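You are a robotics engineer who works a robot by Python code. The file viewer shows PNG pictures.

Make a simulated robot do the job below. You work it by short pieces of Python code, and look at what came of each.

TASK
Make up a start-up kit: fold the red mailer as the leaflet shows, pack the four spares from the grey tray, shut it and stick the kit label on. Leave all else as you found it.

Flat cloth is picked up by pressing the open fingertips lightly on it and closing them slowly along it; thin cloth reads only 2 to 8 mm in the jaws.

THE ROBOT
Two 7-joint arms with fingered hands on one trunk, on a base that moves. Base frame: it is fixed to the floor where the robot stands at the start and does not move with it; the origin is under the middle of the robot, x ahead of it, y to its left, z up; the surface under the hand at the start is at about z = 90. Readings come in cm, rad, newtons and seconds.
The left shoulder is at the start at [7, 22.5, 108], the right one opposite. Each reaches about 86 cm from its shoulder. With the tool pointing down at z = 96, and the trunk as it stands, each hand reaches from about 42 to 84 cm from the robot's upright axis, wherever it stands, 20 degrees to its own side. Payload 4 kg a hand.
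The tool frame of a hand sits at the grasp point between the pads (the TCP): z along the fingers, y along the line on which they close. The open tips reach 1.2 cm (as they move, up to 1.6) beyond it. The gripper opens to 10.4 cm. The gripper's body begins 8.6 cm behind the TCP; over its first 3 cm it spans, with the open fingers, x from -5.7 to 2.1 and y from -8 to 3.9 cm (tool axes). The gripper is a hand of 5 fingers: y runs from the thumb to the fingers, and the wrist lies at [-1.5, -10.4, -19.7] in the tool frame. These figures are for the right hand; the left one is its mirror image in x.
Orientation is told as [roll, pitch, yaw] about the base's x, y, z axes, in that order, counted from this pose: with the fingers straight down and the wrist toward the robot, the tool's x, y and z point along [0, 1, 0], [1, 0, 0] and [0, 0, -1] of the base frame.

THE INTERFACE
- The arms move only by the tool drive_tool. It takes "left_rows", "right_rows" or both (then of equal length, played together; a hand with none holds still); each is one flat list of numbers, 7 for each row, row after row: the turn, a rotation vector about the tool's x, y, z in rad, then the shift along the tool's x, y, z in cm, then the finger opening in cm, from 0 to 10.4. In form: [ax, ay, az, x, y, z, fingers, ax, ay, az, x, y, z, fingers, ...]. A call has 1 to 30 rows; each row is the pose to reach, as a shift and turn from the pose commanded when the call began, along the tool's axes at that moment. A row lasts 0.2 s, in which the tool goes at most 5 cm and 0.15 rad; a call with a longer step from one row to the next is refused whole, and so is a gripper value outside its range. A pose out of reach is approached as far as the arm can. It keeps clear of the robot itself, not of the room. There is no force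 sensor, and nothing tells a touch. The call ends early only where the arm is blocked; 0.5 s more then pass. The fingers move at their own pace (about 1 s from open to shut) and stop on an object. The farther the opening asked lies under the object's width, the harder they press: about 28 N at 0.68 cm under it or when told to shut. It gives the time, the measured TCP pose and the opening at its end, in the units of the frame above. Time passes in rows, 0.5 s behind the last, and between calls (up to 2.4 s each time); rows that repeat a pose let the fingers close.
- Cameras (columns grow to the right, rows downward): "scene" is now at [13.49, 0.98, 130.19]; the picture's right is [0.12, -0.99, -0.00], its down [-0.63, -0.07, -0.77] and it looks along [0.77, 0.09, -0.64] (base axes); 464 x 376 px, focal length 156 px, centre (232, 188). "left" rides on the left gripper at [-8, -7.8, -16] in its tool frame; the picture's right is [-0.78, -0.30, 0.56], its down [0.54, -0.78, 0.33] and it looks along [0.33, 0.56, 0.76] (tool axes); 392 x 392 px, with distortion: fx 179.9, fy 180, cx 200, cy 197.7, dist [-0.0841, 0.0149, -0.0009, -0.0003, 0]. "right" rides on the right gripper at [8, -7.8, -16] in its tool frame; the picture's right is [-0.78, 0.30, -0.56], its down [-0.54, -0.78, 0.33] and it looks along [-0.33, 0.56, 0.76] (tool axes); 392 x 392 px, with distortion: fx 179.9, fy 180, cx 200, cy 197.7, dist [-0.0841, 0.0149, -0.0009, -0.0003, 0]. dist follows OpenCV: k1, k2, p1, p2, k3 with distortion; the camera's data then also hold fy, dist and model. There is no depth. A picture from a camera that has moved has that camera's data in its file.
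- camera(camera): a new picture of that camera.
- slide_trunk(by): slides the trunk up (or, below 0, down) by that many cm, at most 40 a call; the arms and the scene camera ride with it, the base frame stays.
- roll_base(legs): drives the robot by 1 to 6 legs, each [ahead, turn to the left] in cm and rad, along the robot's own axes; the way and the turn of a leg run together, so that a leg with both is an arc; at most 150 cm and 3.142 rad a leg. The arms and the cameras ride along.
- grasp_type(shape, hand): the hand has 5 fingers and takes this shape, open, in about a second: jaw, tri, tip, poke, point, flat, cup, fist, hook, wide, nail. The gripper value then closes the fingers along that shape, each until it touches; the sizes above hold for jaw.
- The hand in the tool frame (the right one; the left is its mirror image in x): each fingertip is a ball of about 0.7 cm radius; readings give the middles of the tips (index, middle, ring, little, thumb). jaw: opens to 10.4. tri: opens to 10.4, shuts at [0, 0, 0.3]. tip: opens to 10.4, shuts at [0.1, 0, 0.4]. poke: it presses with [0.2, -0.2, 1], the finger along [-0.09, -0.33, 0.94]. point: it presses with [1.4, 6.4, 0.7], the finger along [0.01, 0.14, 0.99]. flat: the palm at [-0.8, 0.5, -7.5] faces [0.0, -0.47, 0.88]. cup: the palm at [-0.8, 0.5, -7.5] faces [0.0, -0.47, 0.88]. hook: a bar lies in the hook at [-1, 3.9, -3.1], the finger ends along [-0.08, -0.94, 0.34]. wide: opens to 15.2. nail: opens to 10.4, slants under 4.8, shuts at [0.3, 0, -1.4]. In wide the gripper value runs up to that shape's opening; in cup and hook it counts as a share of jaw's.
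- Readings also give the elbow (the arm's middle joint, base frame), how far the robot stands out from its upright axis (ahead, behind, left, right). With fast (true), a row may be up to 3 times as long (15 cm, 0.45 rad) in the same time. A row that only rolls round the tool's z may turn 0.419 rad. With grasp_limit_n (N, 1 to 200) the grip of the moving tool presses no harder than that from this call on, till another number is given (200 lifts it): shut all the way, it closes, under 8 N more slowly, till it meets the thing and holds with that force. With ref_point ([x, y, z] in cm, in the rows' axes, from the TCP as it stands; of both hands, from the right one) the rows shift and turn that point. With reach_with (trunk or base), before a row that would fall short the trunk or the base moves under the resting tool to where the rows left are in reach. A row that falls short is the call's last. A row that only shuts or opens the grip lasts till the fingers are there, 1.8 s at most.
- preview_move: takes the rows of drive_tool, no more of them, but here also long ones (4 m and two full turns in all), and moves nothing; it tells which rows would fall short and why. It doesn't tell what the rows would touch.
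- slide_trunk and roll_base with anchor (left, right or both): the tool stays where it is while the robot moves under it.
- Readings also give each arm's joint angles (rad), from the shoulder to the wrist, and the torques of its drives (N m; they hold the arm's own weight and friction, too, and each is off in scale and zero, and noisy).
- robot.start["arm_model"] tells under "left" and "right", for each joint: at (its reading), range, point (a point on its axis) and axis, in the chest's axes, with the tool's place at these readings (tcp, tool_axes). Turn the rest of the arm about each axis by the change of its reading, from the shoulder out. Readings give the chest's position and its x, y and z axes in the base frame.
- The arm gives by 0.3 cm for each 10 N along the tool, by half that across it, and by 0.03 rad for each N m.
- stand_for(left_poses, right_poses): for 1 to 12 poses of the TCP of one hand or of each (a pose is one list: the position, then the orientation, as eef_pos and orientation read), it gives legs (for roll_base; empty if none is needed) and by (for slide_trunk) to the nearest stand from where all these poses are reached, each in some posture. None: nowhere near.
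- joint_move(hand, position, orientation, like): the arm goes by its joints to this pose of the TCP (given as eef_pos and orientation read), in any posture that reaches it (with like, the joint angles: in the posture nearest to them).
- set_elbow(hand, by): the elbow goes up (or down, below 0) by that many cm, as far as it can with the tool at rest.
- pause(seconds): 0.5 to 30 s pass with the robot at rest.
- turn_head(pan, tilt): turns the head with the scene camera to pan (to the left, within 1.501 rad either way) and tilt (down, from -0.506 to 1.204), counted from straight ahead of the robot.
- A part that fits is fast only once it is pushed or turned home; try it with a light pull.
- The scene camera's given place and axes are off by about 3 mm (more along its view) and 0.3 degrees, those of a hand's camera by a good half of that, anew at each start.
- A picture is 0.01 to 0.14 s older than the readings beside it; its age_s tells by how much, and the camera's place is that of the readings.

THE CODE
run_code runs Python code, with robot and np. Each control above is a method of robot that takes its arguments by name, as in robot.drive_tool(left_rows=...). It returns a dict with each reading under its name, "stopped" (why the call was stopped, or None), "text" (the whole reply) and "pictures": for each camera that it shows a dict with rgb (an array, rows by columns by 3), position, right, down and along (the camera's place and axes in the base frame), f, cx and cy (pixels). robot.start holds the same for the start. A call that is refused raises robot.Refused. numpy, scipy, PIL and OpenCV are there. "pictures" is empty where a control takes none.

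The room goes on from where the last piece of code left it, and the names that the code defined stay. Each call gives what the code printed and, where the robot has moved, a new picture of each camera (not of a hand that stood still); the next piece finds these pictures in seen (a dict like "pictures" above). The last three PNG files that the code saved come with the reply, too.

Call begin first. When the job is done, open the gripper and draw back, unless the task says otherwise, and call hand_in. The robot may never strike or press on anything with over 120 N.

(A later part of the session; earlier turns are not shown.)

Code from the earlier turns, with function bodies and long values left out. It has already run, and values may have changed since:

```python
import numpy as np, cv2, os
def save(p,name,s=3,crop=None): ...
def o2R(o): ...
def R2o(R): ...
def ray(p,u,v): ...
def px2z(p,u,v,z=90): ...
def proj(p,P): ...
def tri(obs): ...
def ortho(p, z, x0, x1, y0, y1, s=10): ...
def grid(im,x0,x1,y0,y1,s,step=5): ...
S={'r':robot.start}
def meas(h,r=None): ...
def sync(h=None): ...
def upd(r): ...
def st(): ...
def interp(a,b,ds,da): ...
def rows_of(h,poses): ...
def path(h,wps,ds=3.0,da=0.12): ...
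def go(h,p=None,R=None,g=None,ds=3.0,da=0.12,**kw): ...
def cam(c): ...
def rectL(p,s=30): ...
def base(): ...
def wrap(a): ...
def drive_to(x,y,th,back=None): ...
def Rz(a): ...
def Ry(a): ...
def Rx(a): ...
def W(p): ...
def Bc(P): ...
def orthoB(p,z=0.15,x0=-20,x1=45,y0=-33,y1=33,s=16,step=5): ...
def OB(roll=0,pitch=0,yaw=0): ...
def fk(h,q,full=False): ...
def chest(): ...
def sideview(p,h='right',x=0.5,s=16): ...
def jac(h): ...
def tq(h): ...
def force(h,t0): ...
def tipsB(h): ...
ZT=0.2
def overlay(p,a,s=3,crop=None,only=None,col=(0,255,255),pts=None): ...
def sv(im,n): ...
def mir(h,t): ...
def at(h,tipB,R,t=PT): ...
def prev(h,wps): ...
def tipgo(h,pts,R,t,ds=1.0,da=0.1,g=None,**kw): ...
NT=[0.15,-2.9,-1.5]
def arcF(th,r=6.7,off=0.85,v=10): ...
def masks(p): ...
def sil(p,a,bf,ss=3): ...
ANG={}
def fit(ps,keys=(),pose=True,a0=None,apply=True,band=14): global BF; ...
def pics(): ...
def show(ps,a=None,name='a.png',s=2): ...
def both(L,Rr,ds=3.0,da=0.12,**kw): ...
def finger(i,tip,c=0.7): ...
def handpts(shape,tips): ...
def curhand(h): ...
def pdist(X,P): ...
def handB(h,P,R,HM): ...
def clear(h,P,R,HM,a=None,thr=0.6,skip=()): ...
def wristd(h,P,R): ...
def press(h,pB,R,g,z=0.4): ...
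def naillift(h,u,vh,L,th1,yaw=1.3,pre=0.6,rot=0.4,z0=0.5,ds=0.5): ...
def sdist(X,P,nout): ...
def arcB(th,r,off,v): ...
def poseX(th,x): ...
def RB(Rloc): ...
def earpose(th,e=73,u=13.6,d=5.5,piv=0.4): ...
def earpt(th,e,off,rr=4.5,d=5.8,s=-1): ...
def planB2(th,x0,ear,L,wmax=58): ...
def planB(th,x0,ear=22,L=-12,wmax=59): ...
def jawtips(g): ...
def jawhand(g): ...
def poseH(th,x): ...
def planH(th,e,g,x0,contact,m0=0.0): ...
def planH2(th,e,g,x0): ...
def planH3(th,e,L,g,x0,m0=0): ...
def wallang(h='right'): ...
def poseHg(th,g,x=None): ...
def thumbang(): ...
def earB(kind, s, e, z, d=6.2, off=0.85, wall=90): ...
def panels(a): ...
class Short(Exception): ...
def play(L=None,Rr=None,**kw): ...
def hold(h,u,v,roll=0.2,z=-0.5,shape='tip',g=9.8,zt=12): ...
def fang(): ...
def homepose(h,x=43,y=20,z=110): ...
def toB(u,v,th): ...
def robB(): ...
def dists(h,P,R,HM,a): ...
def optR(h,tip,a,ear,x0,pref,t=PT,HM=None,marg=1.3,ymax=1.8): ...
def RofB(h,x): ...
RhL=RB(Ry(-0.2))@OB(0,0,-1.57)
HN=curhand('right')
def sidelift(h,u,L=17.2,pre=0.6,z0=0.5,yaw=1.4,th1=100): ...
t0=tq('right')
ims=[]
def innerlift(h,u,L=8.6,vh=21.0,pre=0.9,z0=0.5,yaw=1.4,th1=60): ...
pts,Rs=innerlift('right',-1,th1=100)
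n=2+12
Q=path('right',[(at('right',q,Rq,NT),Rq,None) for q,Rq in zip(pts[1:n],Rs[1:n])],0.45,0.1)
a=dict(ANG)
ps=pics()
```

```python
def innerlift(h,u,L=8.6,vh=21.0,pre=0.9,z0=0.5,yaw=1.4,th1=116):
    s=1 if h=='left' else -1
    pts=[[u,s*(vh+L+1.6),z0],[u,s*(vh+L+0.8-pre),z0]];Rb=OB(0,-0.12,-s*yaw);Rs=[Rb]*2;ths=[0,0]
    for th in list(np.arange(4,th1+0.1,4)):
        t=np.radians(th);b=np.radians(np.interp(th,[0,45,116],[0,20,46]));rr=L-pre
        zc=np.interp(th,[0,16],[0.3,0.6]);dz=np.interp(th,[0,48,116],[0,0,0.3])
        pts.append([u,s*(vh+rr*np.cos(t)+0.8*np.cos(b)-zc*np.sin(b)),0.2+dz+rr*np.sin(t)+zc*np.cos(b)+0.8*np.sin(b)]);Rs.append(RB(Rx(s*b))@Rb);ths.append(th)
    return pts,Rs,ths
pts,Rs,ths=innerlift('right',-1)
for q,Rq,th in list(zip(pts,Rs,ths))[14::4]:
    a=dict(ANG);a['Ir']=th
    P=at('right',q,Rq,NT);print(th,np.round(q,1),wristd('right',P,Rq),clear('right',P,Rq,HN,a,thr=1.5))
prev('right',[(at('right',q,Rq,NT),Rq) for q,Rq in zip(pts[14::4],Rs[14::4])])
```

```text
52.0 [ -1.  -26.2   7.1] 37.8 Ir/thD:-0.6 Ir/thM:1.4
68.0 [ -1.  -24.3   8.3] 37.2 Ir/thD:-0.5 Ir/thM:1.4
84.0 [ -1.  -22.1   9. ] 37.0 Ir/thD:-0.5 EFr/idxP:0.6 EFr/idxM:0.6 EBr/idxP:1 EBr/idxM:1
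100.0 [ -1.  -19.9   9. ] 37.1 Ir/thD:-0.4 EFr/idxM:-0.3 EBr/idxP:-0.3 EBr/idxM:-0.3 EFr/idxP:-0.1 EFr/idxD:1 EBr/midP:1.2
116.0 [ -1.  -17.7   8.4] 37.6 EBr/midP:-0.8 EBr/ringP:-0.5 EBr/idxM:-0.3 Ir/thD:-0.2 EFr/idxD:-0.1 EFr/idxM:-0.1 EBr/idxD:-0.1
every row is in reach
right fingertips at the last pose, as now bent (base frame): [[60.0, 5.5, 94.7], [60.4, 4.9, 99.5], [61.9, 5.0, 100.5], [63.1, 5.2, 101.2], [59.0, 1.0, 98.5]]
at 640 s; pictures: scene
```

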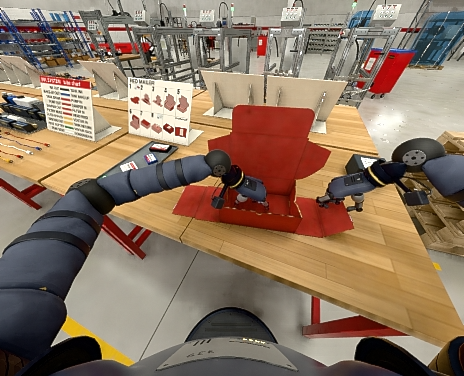

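```python
Rb=OB(0,-0.12,1.4);pts=[];Rs=[];s=-1
for th in np.arange(52,77,4):
    t=np.radians(th);b=np.radians(np.interp(th,[48,76],[20,-15]));rr=7.7-np.interp(th,[56,76],[0,1.1])
    bb=np.radians(np.interp(th,[48,76],[20,0]))
    pts.append([-1,s*(21+rr*np.cos(t)+0.8*np.cos(bb)-0.6*np.sin(bb)),0.2+rr*np.sin(t)+0.6*np.cos(bb)+0.8*np.sin(bb)]);Rs.append(RB(Rx(s*b))@Rb)
print(np.round(pts,1).tolist())
t0=tq('right')
tipgo('right',pts,Rs,NT,ds=0.5,da=0.05)
print(np.round(tipsB('right')[4],2),np.round(pts[-1],2))
a=dict(ANG);a['Sr']=0;a['Ir']=76
ps=pics();show(ps,a)
```

```text
[[-1.0, -26.3, 7.1], [-1.0, -25.9, 7.4], [-1.0, -25.4, 7.4], [-1.0, -24.9, 7.4], [-1.0, -24.4, 7.4], [-1.0, -23.9, 7.3], [-1.0, -23.4, 7.2]]
right err [-0.15 -0.12  1.06] 0.016
[ -1.11 -23.05   8.63] [ -1.  -23.4   7.2]
at 646 s; pictures: scene, right, a.png
```

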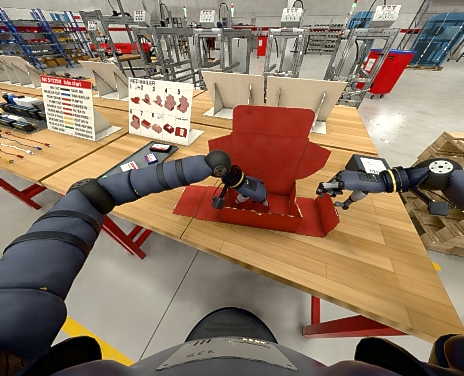

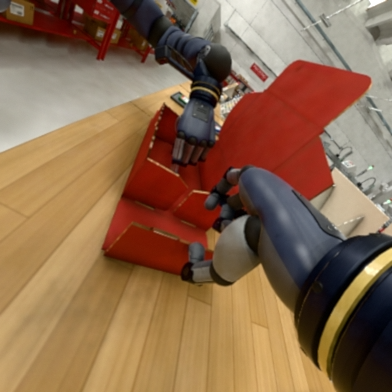

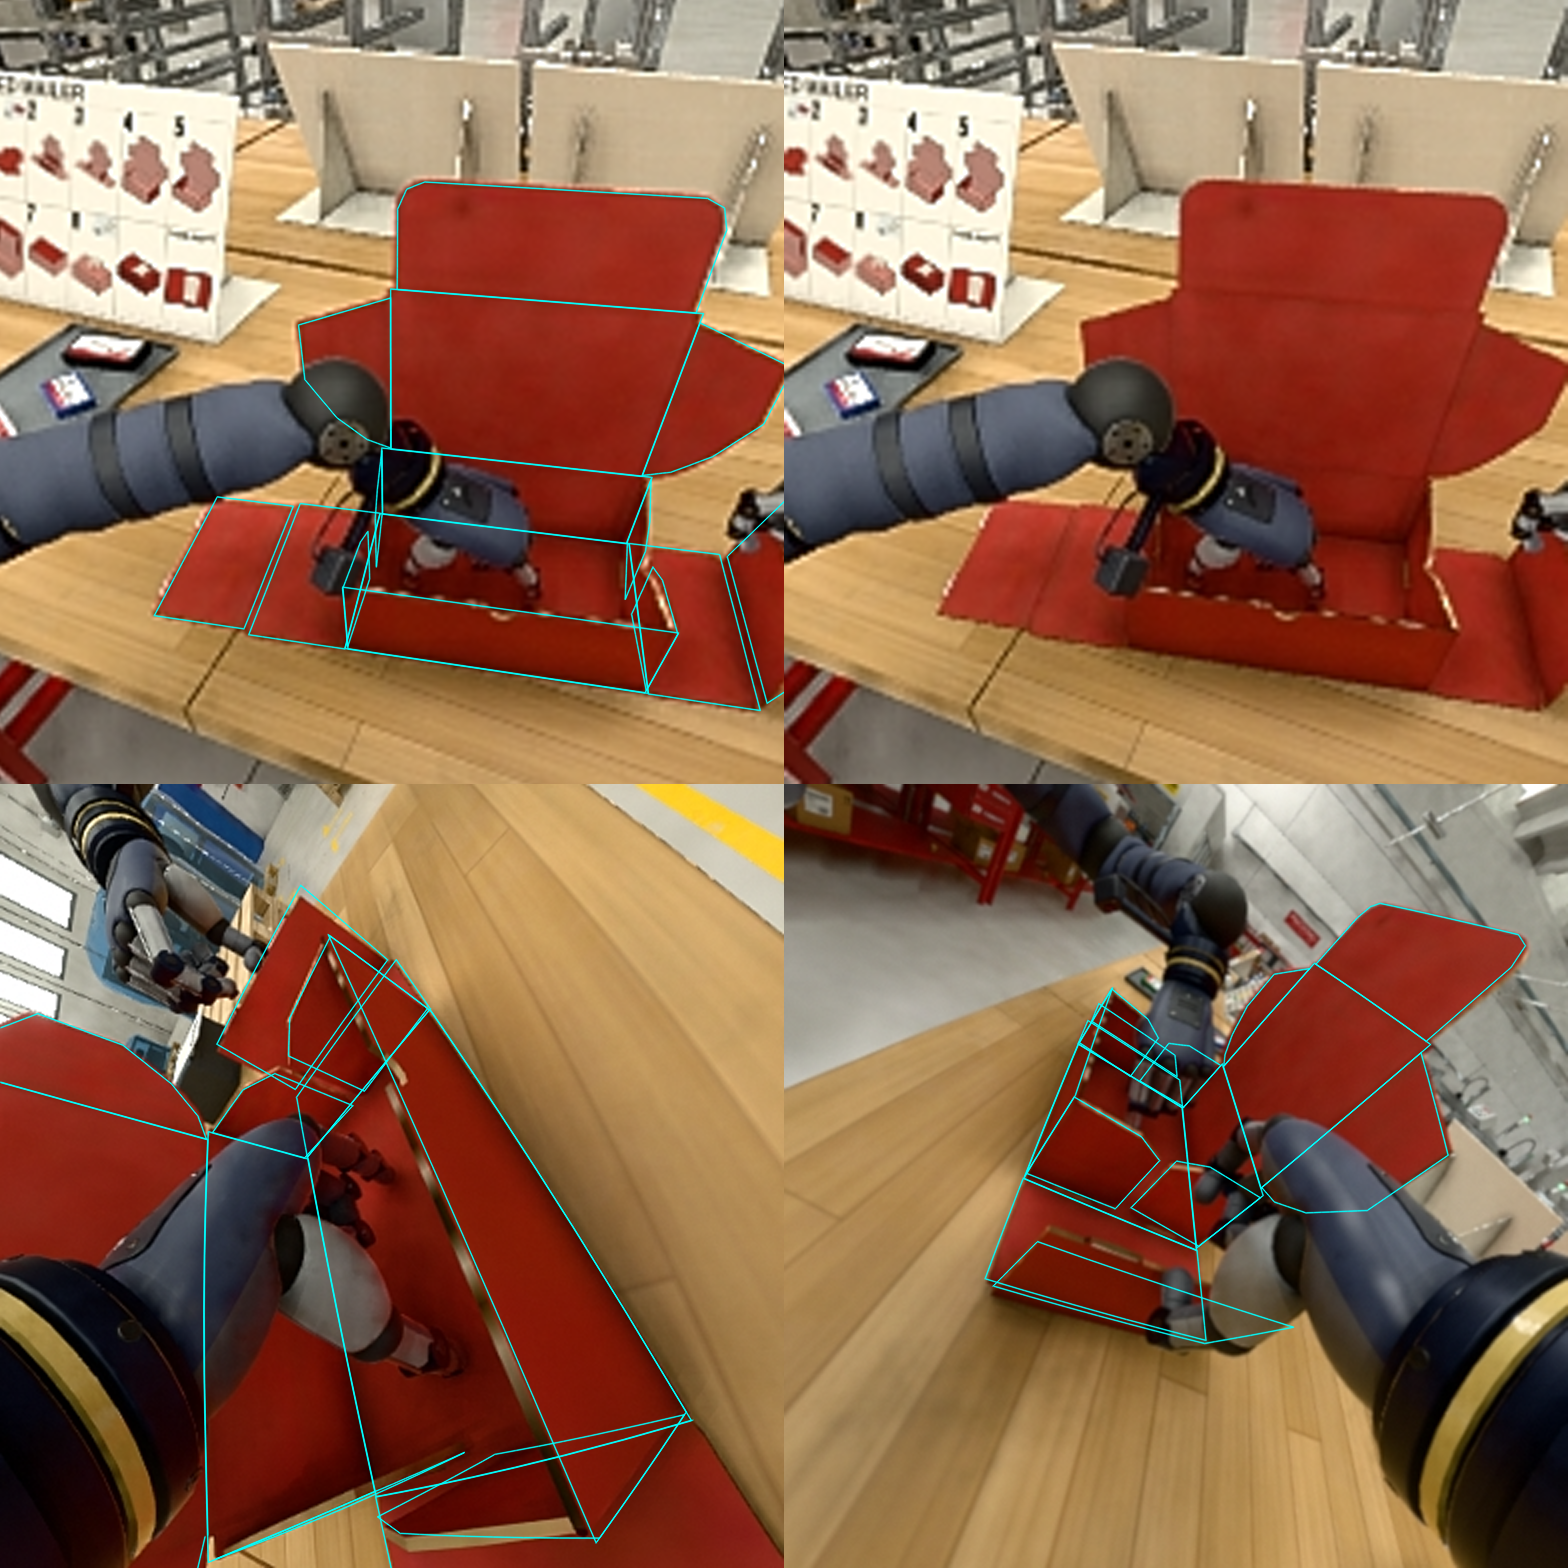

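```python
Rq=RB(Rx(np.radians(32)))@Rb
tipgo('right',[[-1,-23.0,7.2]],Rq,NT,ds=0.3,da=0.04)
print(np.round(tipsB('right')[4],2),S['r']['right_fingertips'][4])
a=dict(ANG);a['Sr']=0;a['Ir']=80
ps=pics();sv(np.hstack([overlay(ps[1],a,4,(60,0,256,196),only=['Sr','Ir']),overlay(ps[2],a,4,(60,130,256,326),only=['Sr','Ir'])]),'a.png')
```

```text
[ -0.95 -23.16   7.26] [-0.02, -2.91, -1.49]
at 653 s; pictures: scene, right, a.png
```

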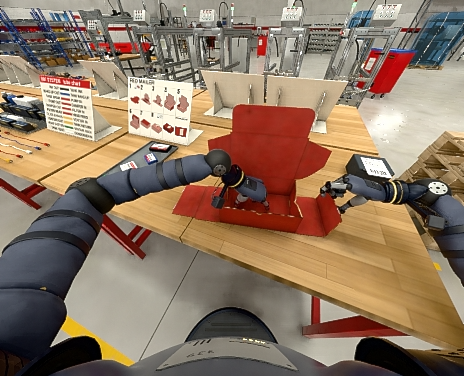

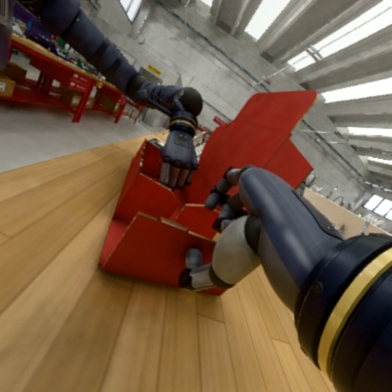

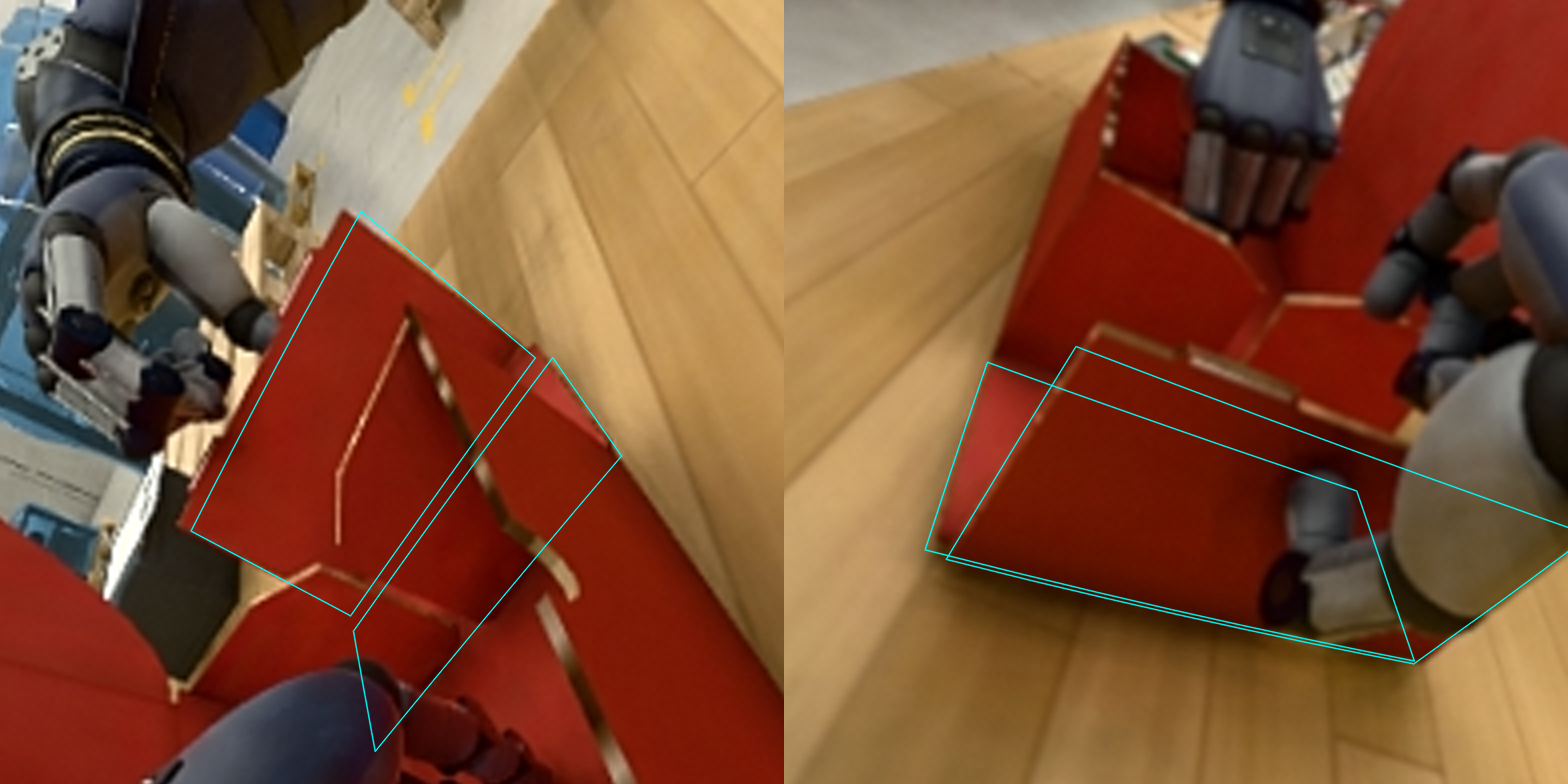

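```python
from scipy.spatial.distance import cdist
def sidept(s,u,th,ph,d=6.8,off=0.9):
    t=np.radians(th);f=np.radians(ph)
    w=8.4*np.cos(t)+0.6*np.cos(t+f/2)+d*np.cos(t+f)+off*np.sin(t+f)
    z=ZT+8.4*np.sin(t)+0.6*np.sin(t+f/2)+d*np.sin(t+f)-off*np.cos(t+f)
    return np.array([u,s*(12.3+w),z])
def hh(h,P,R,HM,h2=None):
    o='left' if h=='right' else 'right';H2=curhand(o);P2,R2=meas(o)
    D=cdist(handB(h,P,R,HM),handB(o,P2,R2,H2))-HM[2][:,None]-H2[2][None]
    i,j=np.unravel_index(D.argmin(),D.shape);return 'other %s/%s:%.1f'%(HM[0][i],H2[0][j],D.min())
print(ZT,np.round(sidept(-1,-1,3,82),2))
SEQ=[(3,82,-32),(12,76,-30),(22,72,-26),(32,70,-22),(44,68,-17),(56,66,-12),(68,65,-8),(78,64,-5),(86,62,-4)]
for th,ph,b in SEQ:
    q=sidept(-1,-1,th,ph);Rq=RB(Rx(-np.radians(b)))@Rb;P=at('right',q,Rq,NT);a=dict(ANG);a['Sr']=th;a['Ir']=ph
    print(th,np.round(q,1),wristd('right',P,Rq),clear('right',P,Rq,HN,a,thr=1.5),hh('right',P,Rq,HN))
```

```text
0.2 [ -1.   -22.61   7.75]
3 [ -1.  -22.6   7.8] 42.4 Ir/thD:0.2 Ir/midM:0.9 Ir/midD:0.9 Ir/ringM:1 Ir/ringD:1 other idxM/idxP:13.7
12 [ -1.  -22.    9.2] 41.7 Ir/thD:0.2 Ir/midM:0.9 Ir/midD:0.9 Ir/ringM:1.1 Ir/ringD:1.1 other idxM/palm:13.4
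22 [ -1.  -20.8  10.7] 40.6 Ir/thD:0.2 Ir/midM:1 Ir/midD:1 Ir/ringM:1.1 Ir/ringD:1.1 other idxM/palm:12.4
32 [ -1.  -19.1  12. ] 39.5 Ir/thD:0.2 Ir/midM:1 Ir/midD:1 Ir/ringM:1.2 Ir/ringD:1.2 other idxM/palm:11.1
44 [ -1.  -16.8  13.3] 38.4 Ir/thD:0.2 Ir/midM:1.1 Ir/midD:1.1 Ir/ringM:1.4 Ir/ringD:1.4 other idxM/palm:9.3
56 [ -1.  -14.2  14. ] 37.6 Ir/thD:0.1 Ir/midM:1.1 Ir/midD:1.1 Ir/ringM:1.5 Ir/ringD:1.5 other idxM/palm:7.5
68 [ -1.  -11.4  14.2] 37.2 Ir/thD:0.1 Ir/midM:1.3 Ir/midD:1.3 other idxM/palm:5.6
78 [-1.  -9.  13.9] 37.1 Ir/thD:0.1 Ir/midM:1.4 Ir/midD:1.4 other idxM/palm:3.9
86 [-1.  -7.3 13.5] 37.1 Ir/thD:0.1 Ir/thM:1.5 other idxM/palm:2.6
at 653 s; pictures: none, as the robot has not moved
```

```python
seq=SEQ[1:6]
tipgo('right',[sidept(-1,-1,th,ph,d=6.4) for th,ph,b in seq],[RB(Rx(-np.radians(b)))@Rb for th,ph,b in seq],NT,ds=0.6,da=0.05)
print(np.round(tipsB('right')[4],2))
a=dict(ANG);a['Sr']=56;a['Ir']=66
ps=pics()
def show2(ps,a,name='a.png',c0=(190,90,386,286)):
    sv(np.vstack([np.hstack([overlay(ps[0],a,4,c0),overlay(ps[0],None,4,c0)]),np.hstack([overlay(p,a,2) for p in ps[1:3]])]),name)
show2(ps,a)
```

```text
[ -1.01 -14.54  13.54]
at 660 s; pictures: scene, right, a.png
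```

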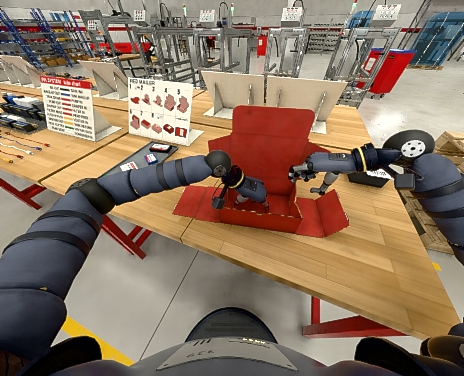

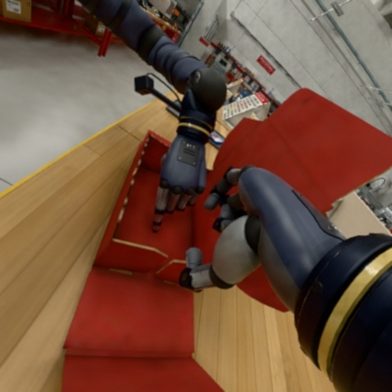

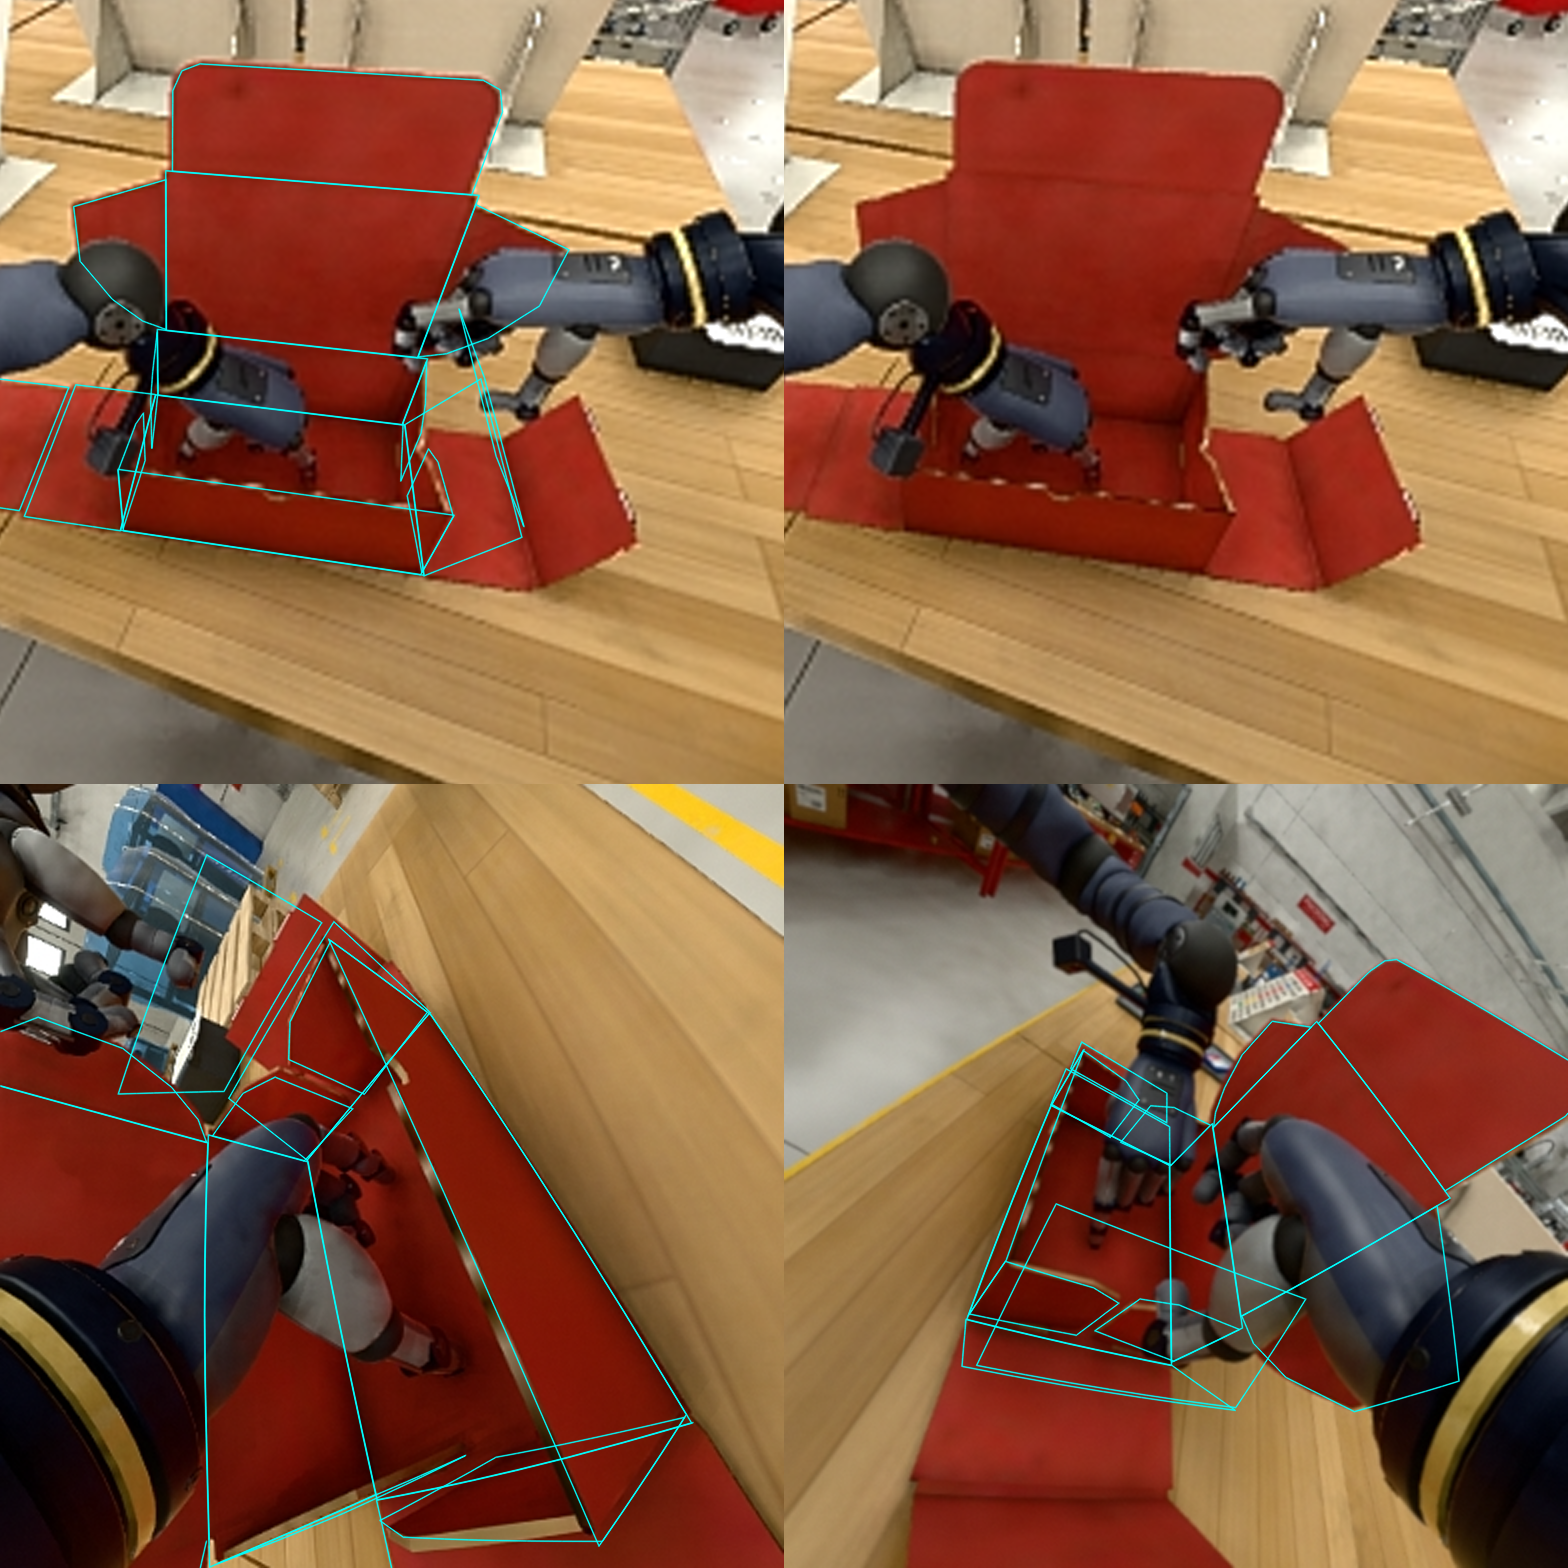

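```python
ANG['Ir']=52;ANG['Sr']=1
Rj=OB(0,-0.6,1.57)
go('right',W([-2,-27,16]),OB(0,-0.4,1.5))
upd(robot.grasp_type(shape='tri',hand='right'));sync('right');go('right',g=4.5)
go('left',W([-0.5,1.8,3.2]),ds=1.5);sync('left')
go('left',W([-0.5,5.2,3.2]),RhL,g=5.5);go('left',W([-0.5,5.2,2.2]));t0=tq('left');go('left',W([-0.5,5.2,-0.5]),ds=0.7)
print(np.round(force('left',t0),1),np.round(tipsB('left')[[0,4]],1).tolist())
print(S['r']['right_fingertips']);HR=curhand('right')
ps=pics();fit([ps[0]],keys=('Ir',),pose=False);show2(ps,ANG)
for d in (11,8,5.8):
    q=sidept(-1,-1,1,ANG['Ir'],d=d,off=0);P=W(q);print(d,np.round(q,1),wristd('right',P,Rj),clear('right',P,Rj,HR,thr=1.8))
```

```text
left err [-0.24 -0.25  1.96] 0.025
[-2.6  5.7 35.8] [[-0.6, 1.7, 1.2], [-0.5, 8.7, 1.2]]
[[0.93, 2.95, 0.49], [-0.92, 3.02, 0.4], [-2.48, -0.69, -5.45], [-3.54, -0.78, -6.28], [0.05, -3.01, 0.31]]
fit [60.3  18.85 90.  ] -0.014 {'F': 91, 'EBr': 97, 'B': 88, 'L': 1, 'EFr': 93, 'EFl': 93, 'EBl': 96, 'Ir': 67, 'Sr': 1} cost 359
11 [ -1.  -25.4  10.9] 45.8 
8 [ -1.  -24.2   8.1] 45.5 
5.8 [ -1.  -23.4   6.1] 45.3 Ir/ringM:0.3 Ir/ringD:0.7 Ir/litM:1.2 Ir/ringP:1.2 Ir/litP:1.4 Ir/litD:1.6
at 670 s; pictures: scene, right, left, a.png
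```

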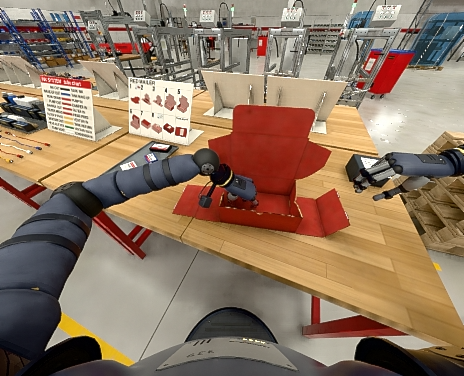

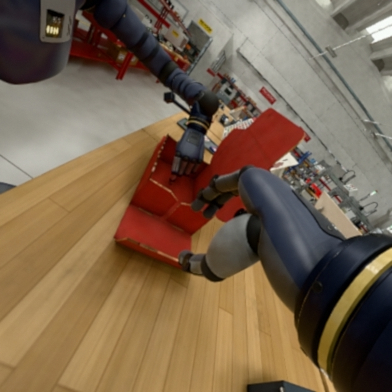

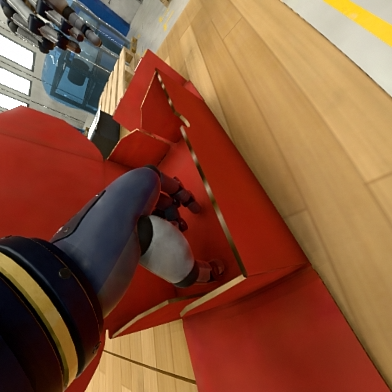

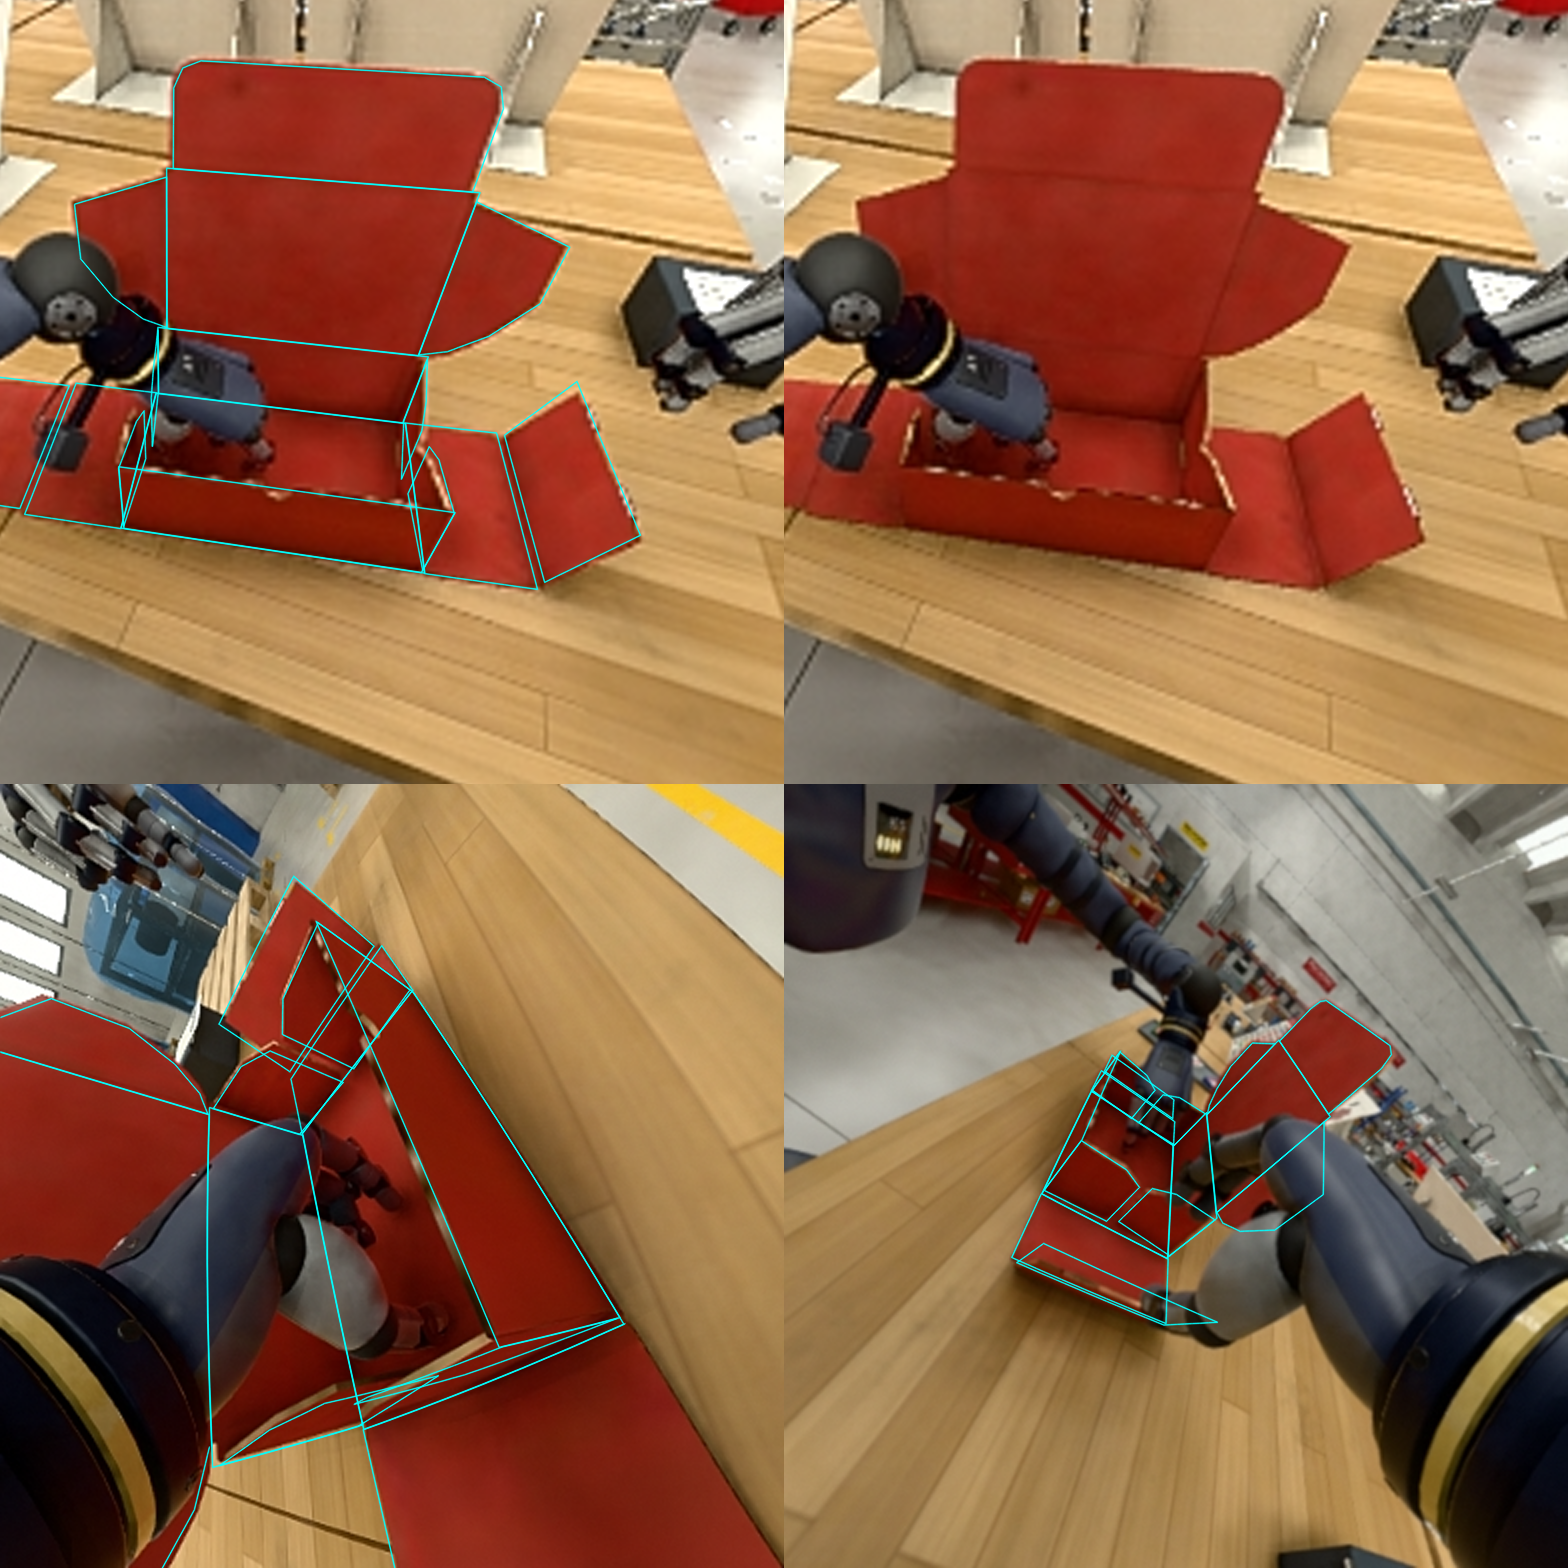

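```python
ANG['Ir']=62
def Rside(s,al): return OB(0,np.radians(al-90),-s*1.57)
TP=np.array([0,0,0.3])
Rj=Rside(-1,63)
tipgo('right',[sidept(-1,-0.5,1,62,d=12,off=0)],Rj,TP,ds=2)
tipgo('right',[sidept(-1,-0.5,1,62,d=6.0,off=0)],Rj,TP,ds=1)
p1=cam('right')
go('right',g=1.5);go('right',g=0,grasp_limit_n=15)
print(S['r']['right_width'],np.round(tipsB('right'),1).tolist())
ps=pics();sv(np.hstack([overlay(p1,ANG,2),overlay(ps[2],ANG,2)]),'a.png')
```

```text
0.02 [[-0.9, -23.4, 6.5], [0.7, -23.3, 6.5], [2.3, -27.3, 11.4], [3.4, -27.8, 11.9], [-0.1, -24.5, 5.9]]
at 676 s; pictures: scene, right, a.png
```

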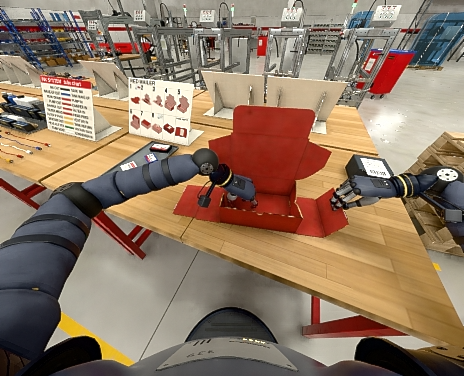

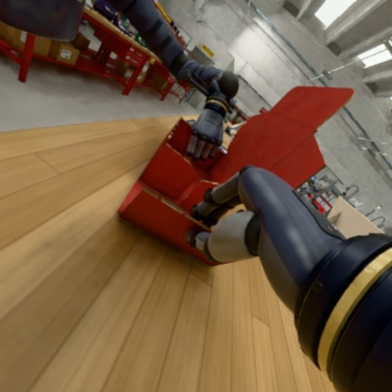

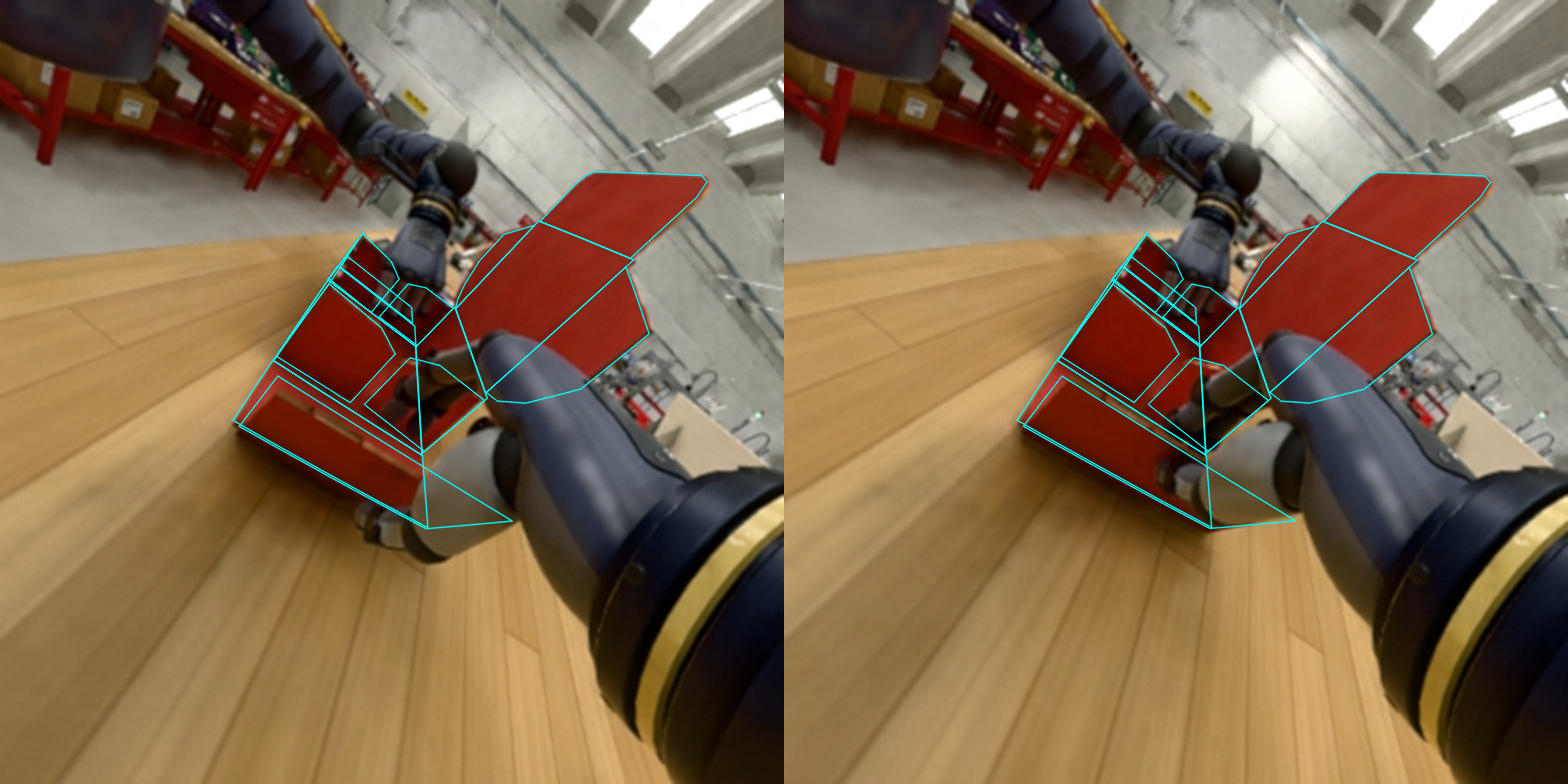

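```python
HR=curhand('right')
def sidepath(s,seq,u=-0.5,d=6.0):
    pts=[];Rs=[]
    for th,ph in seq: pts.append(sidept(s,u,th,ph,d=d,off=0));Rs.append(Rside(s,th+ph-np.interp(th,[0,90],[0,8])))
    return pts,Rs
seq=[(th,np.interp(th,[0,20,45,70,88],[62,58,52,45,40])) for th in list(range(5,88,5))+[88]]
pts,Rs=sidepath(-1,seq)
for (th,ph),q,Rq in list(zip(seq,pts,Rs))[2::3]:
    P=at('right',q,Rq,TP);a=dict(ANG);a['Sr']=th;a['Ir']=ph
    print(th,np.round(q,1),wristd('right',P,Rq),clear('right',P,Rq,HR,a,thr=1.5,skip=('Ir',)),hh('right',P,Rq,HR))
prev('right',[(at('right',q,Rq,TP),Rq) for q,Rq in list(zip(pts,Rs))[2::3]])
tipgo('right',pts[:9],Rs[:9],TP,ds=0.7,da=0.06)
a=dict(ANG);a['Sr'],a['Ir']=seq[8]
ps=pics();show2(ps,a)
```

```text
15 [ -0.5 -22.5   8.6] 42.9  other midM/idxP:20.0
30 [ -0.5 -20.4  10.9] 41.3  other midP/palm:17.8
45 [ -0.5 -17.7  12.7] 40.4  other midP/palm:15.1
60 [ -0.5 -14.7  13.8] 40.3  other midP/palm:12.2
75 [ -0.5 -11.5  14.2] 41.1  other midP/palm:9.0
88 [-0.5 -8.7 13.9] 42.3  other midP/palm:6.1
every row is in reach
right fingertips at the last pose, as now bent (base frame): [[59.2, 10.6, 103.6], [60.9, 10.6, 103.6], [62.5, 12.5, 109.6], [63.6, 12.7, 110.2], [60.0, 9.6, 104.3]]
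at 680 s; pictures: scene, right, a.png
```

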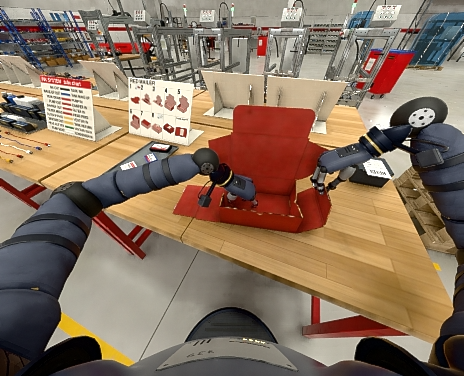

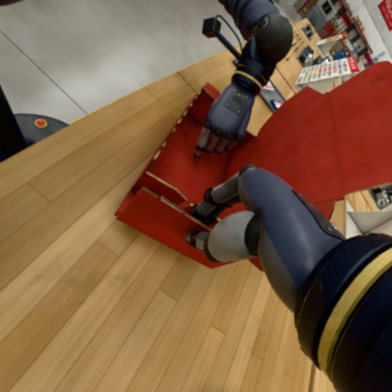

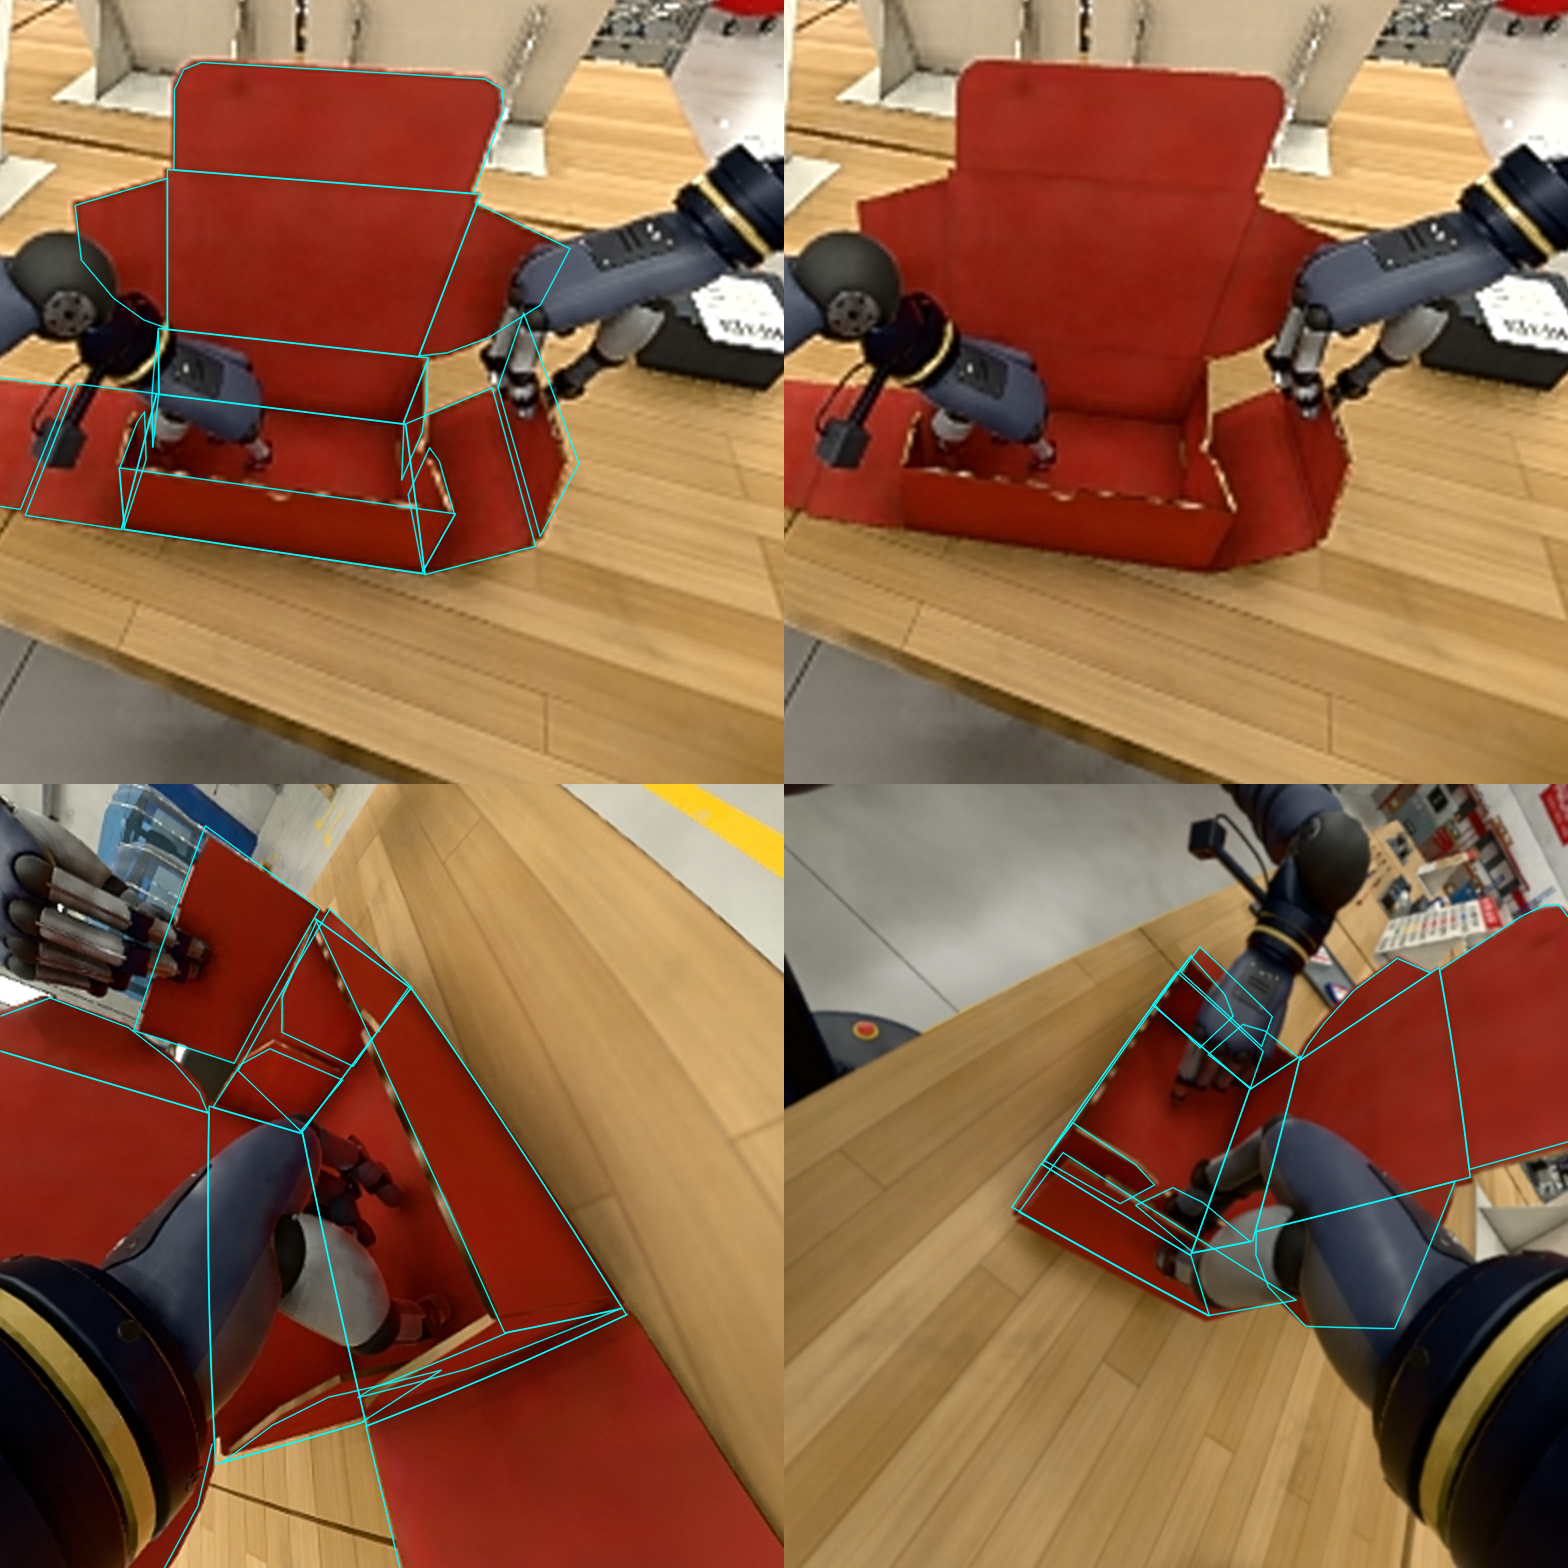

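```python
t0=tq('right')
tipgo('right',pts[9:14],Rs[9:14],TP,ds=0.7,da=0.06)
p1=cam('left');a1=dict(ANG);a1['Sr'],a1['Ir']=seq[13]
tipgo('right',pts[14:],Rs[14:],TP,ds=0.7,da=0.06)
a=dict(ANG);a['Sr'],a['Ir']=seq[-1]
sv(overlay(p1,a1,2),'b.png')
ps=pics();show2(ps,a)
```

```text
at 685 s; pictures: scene, right, b.png, a.png
```

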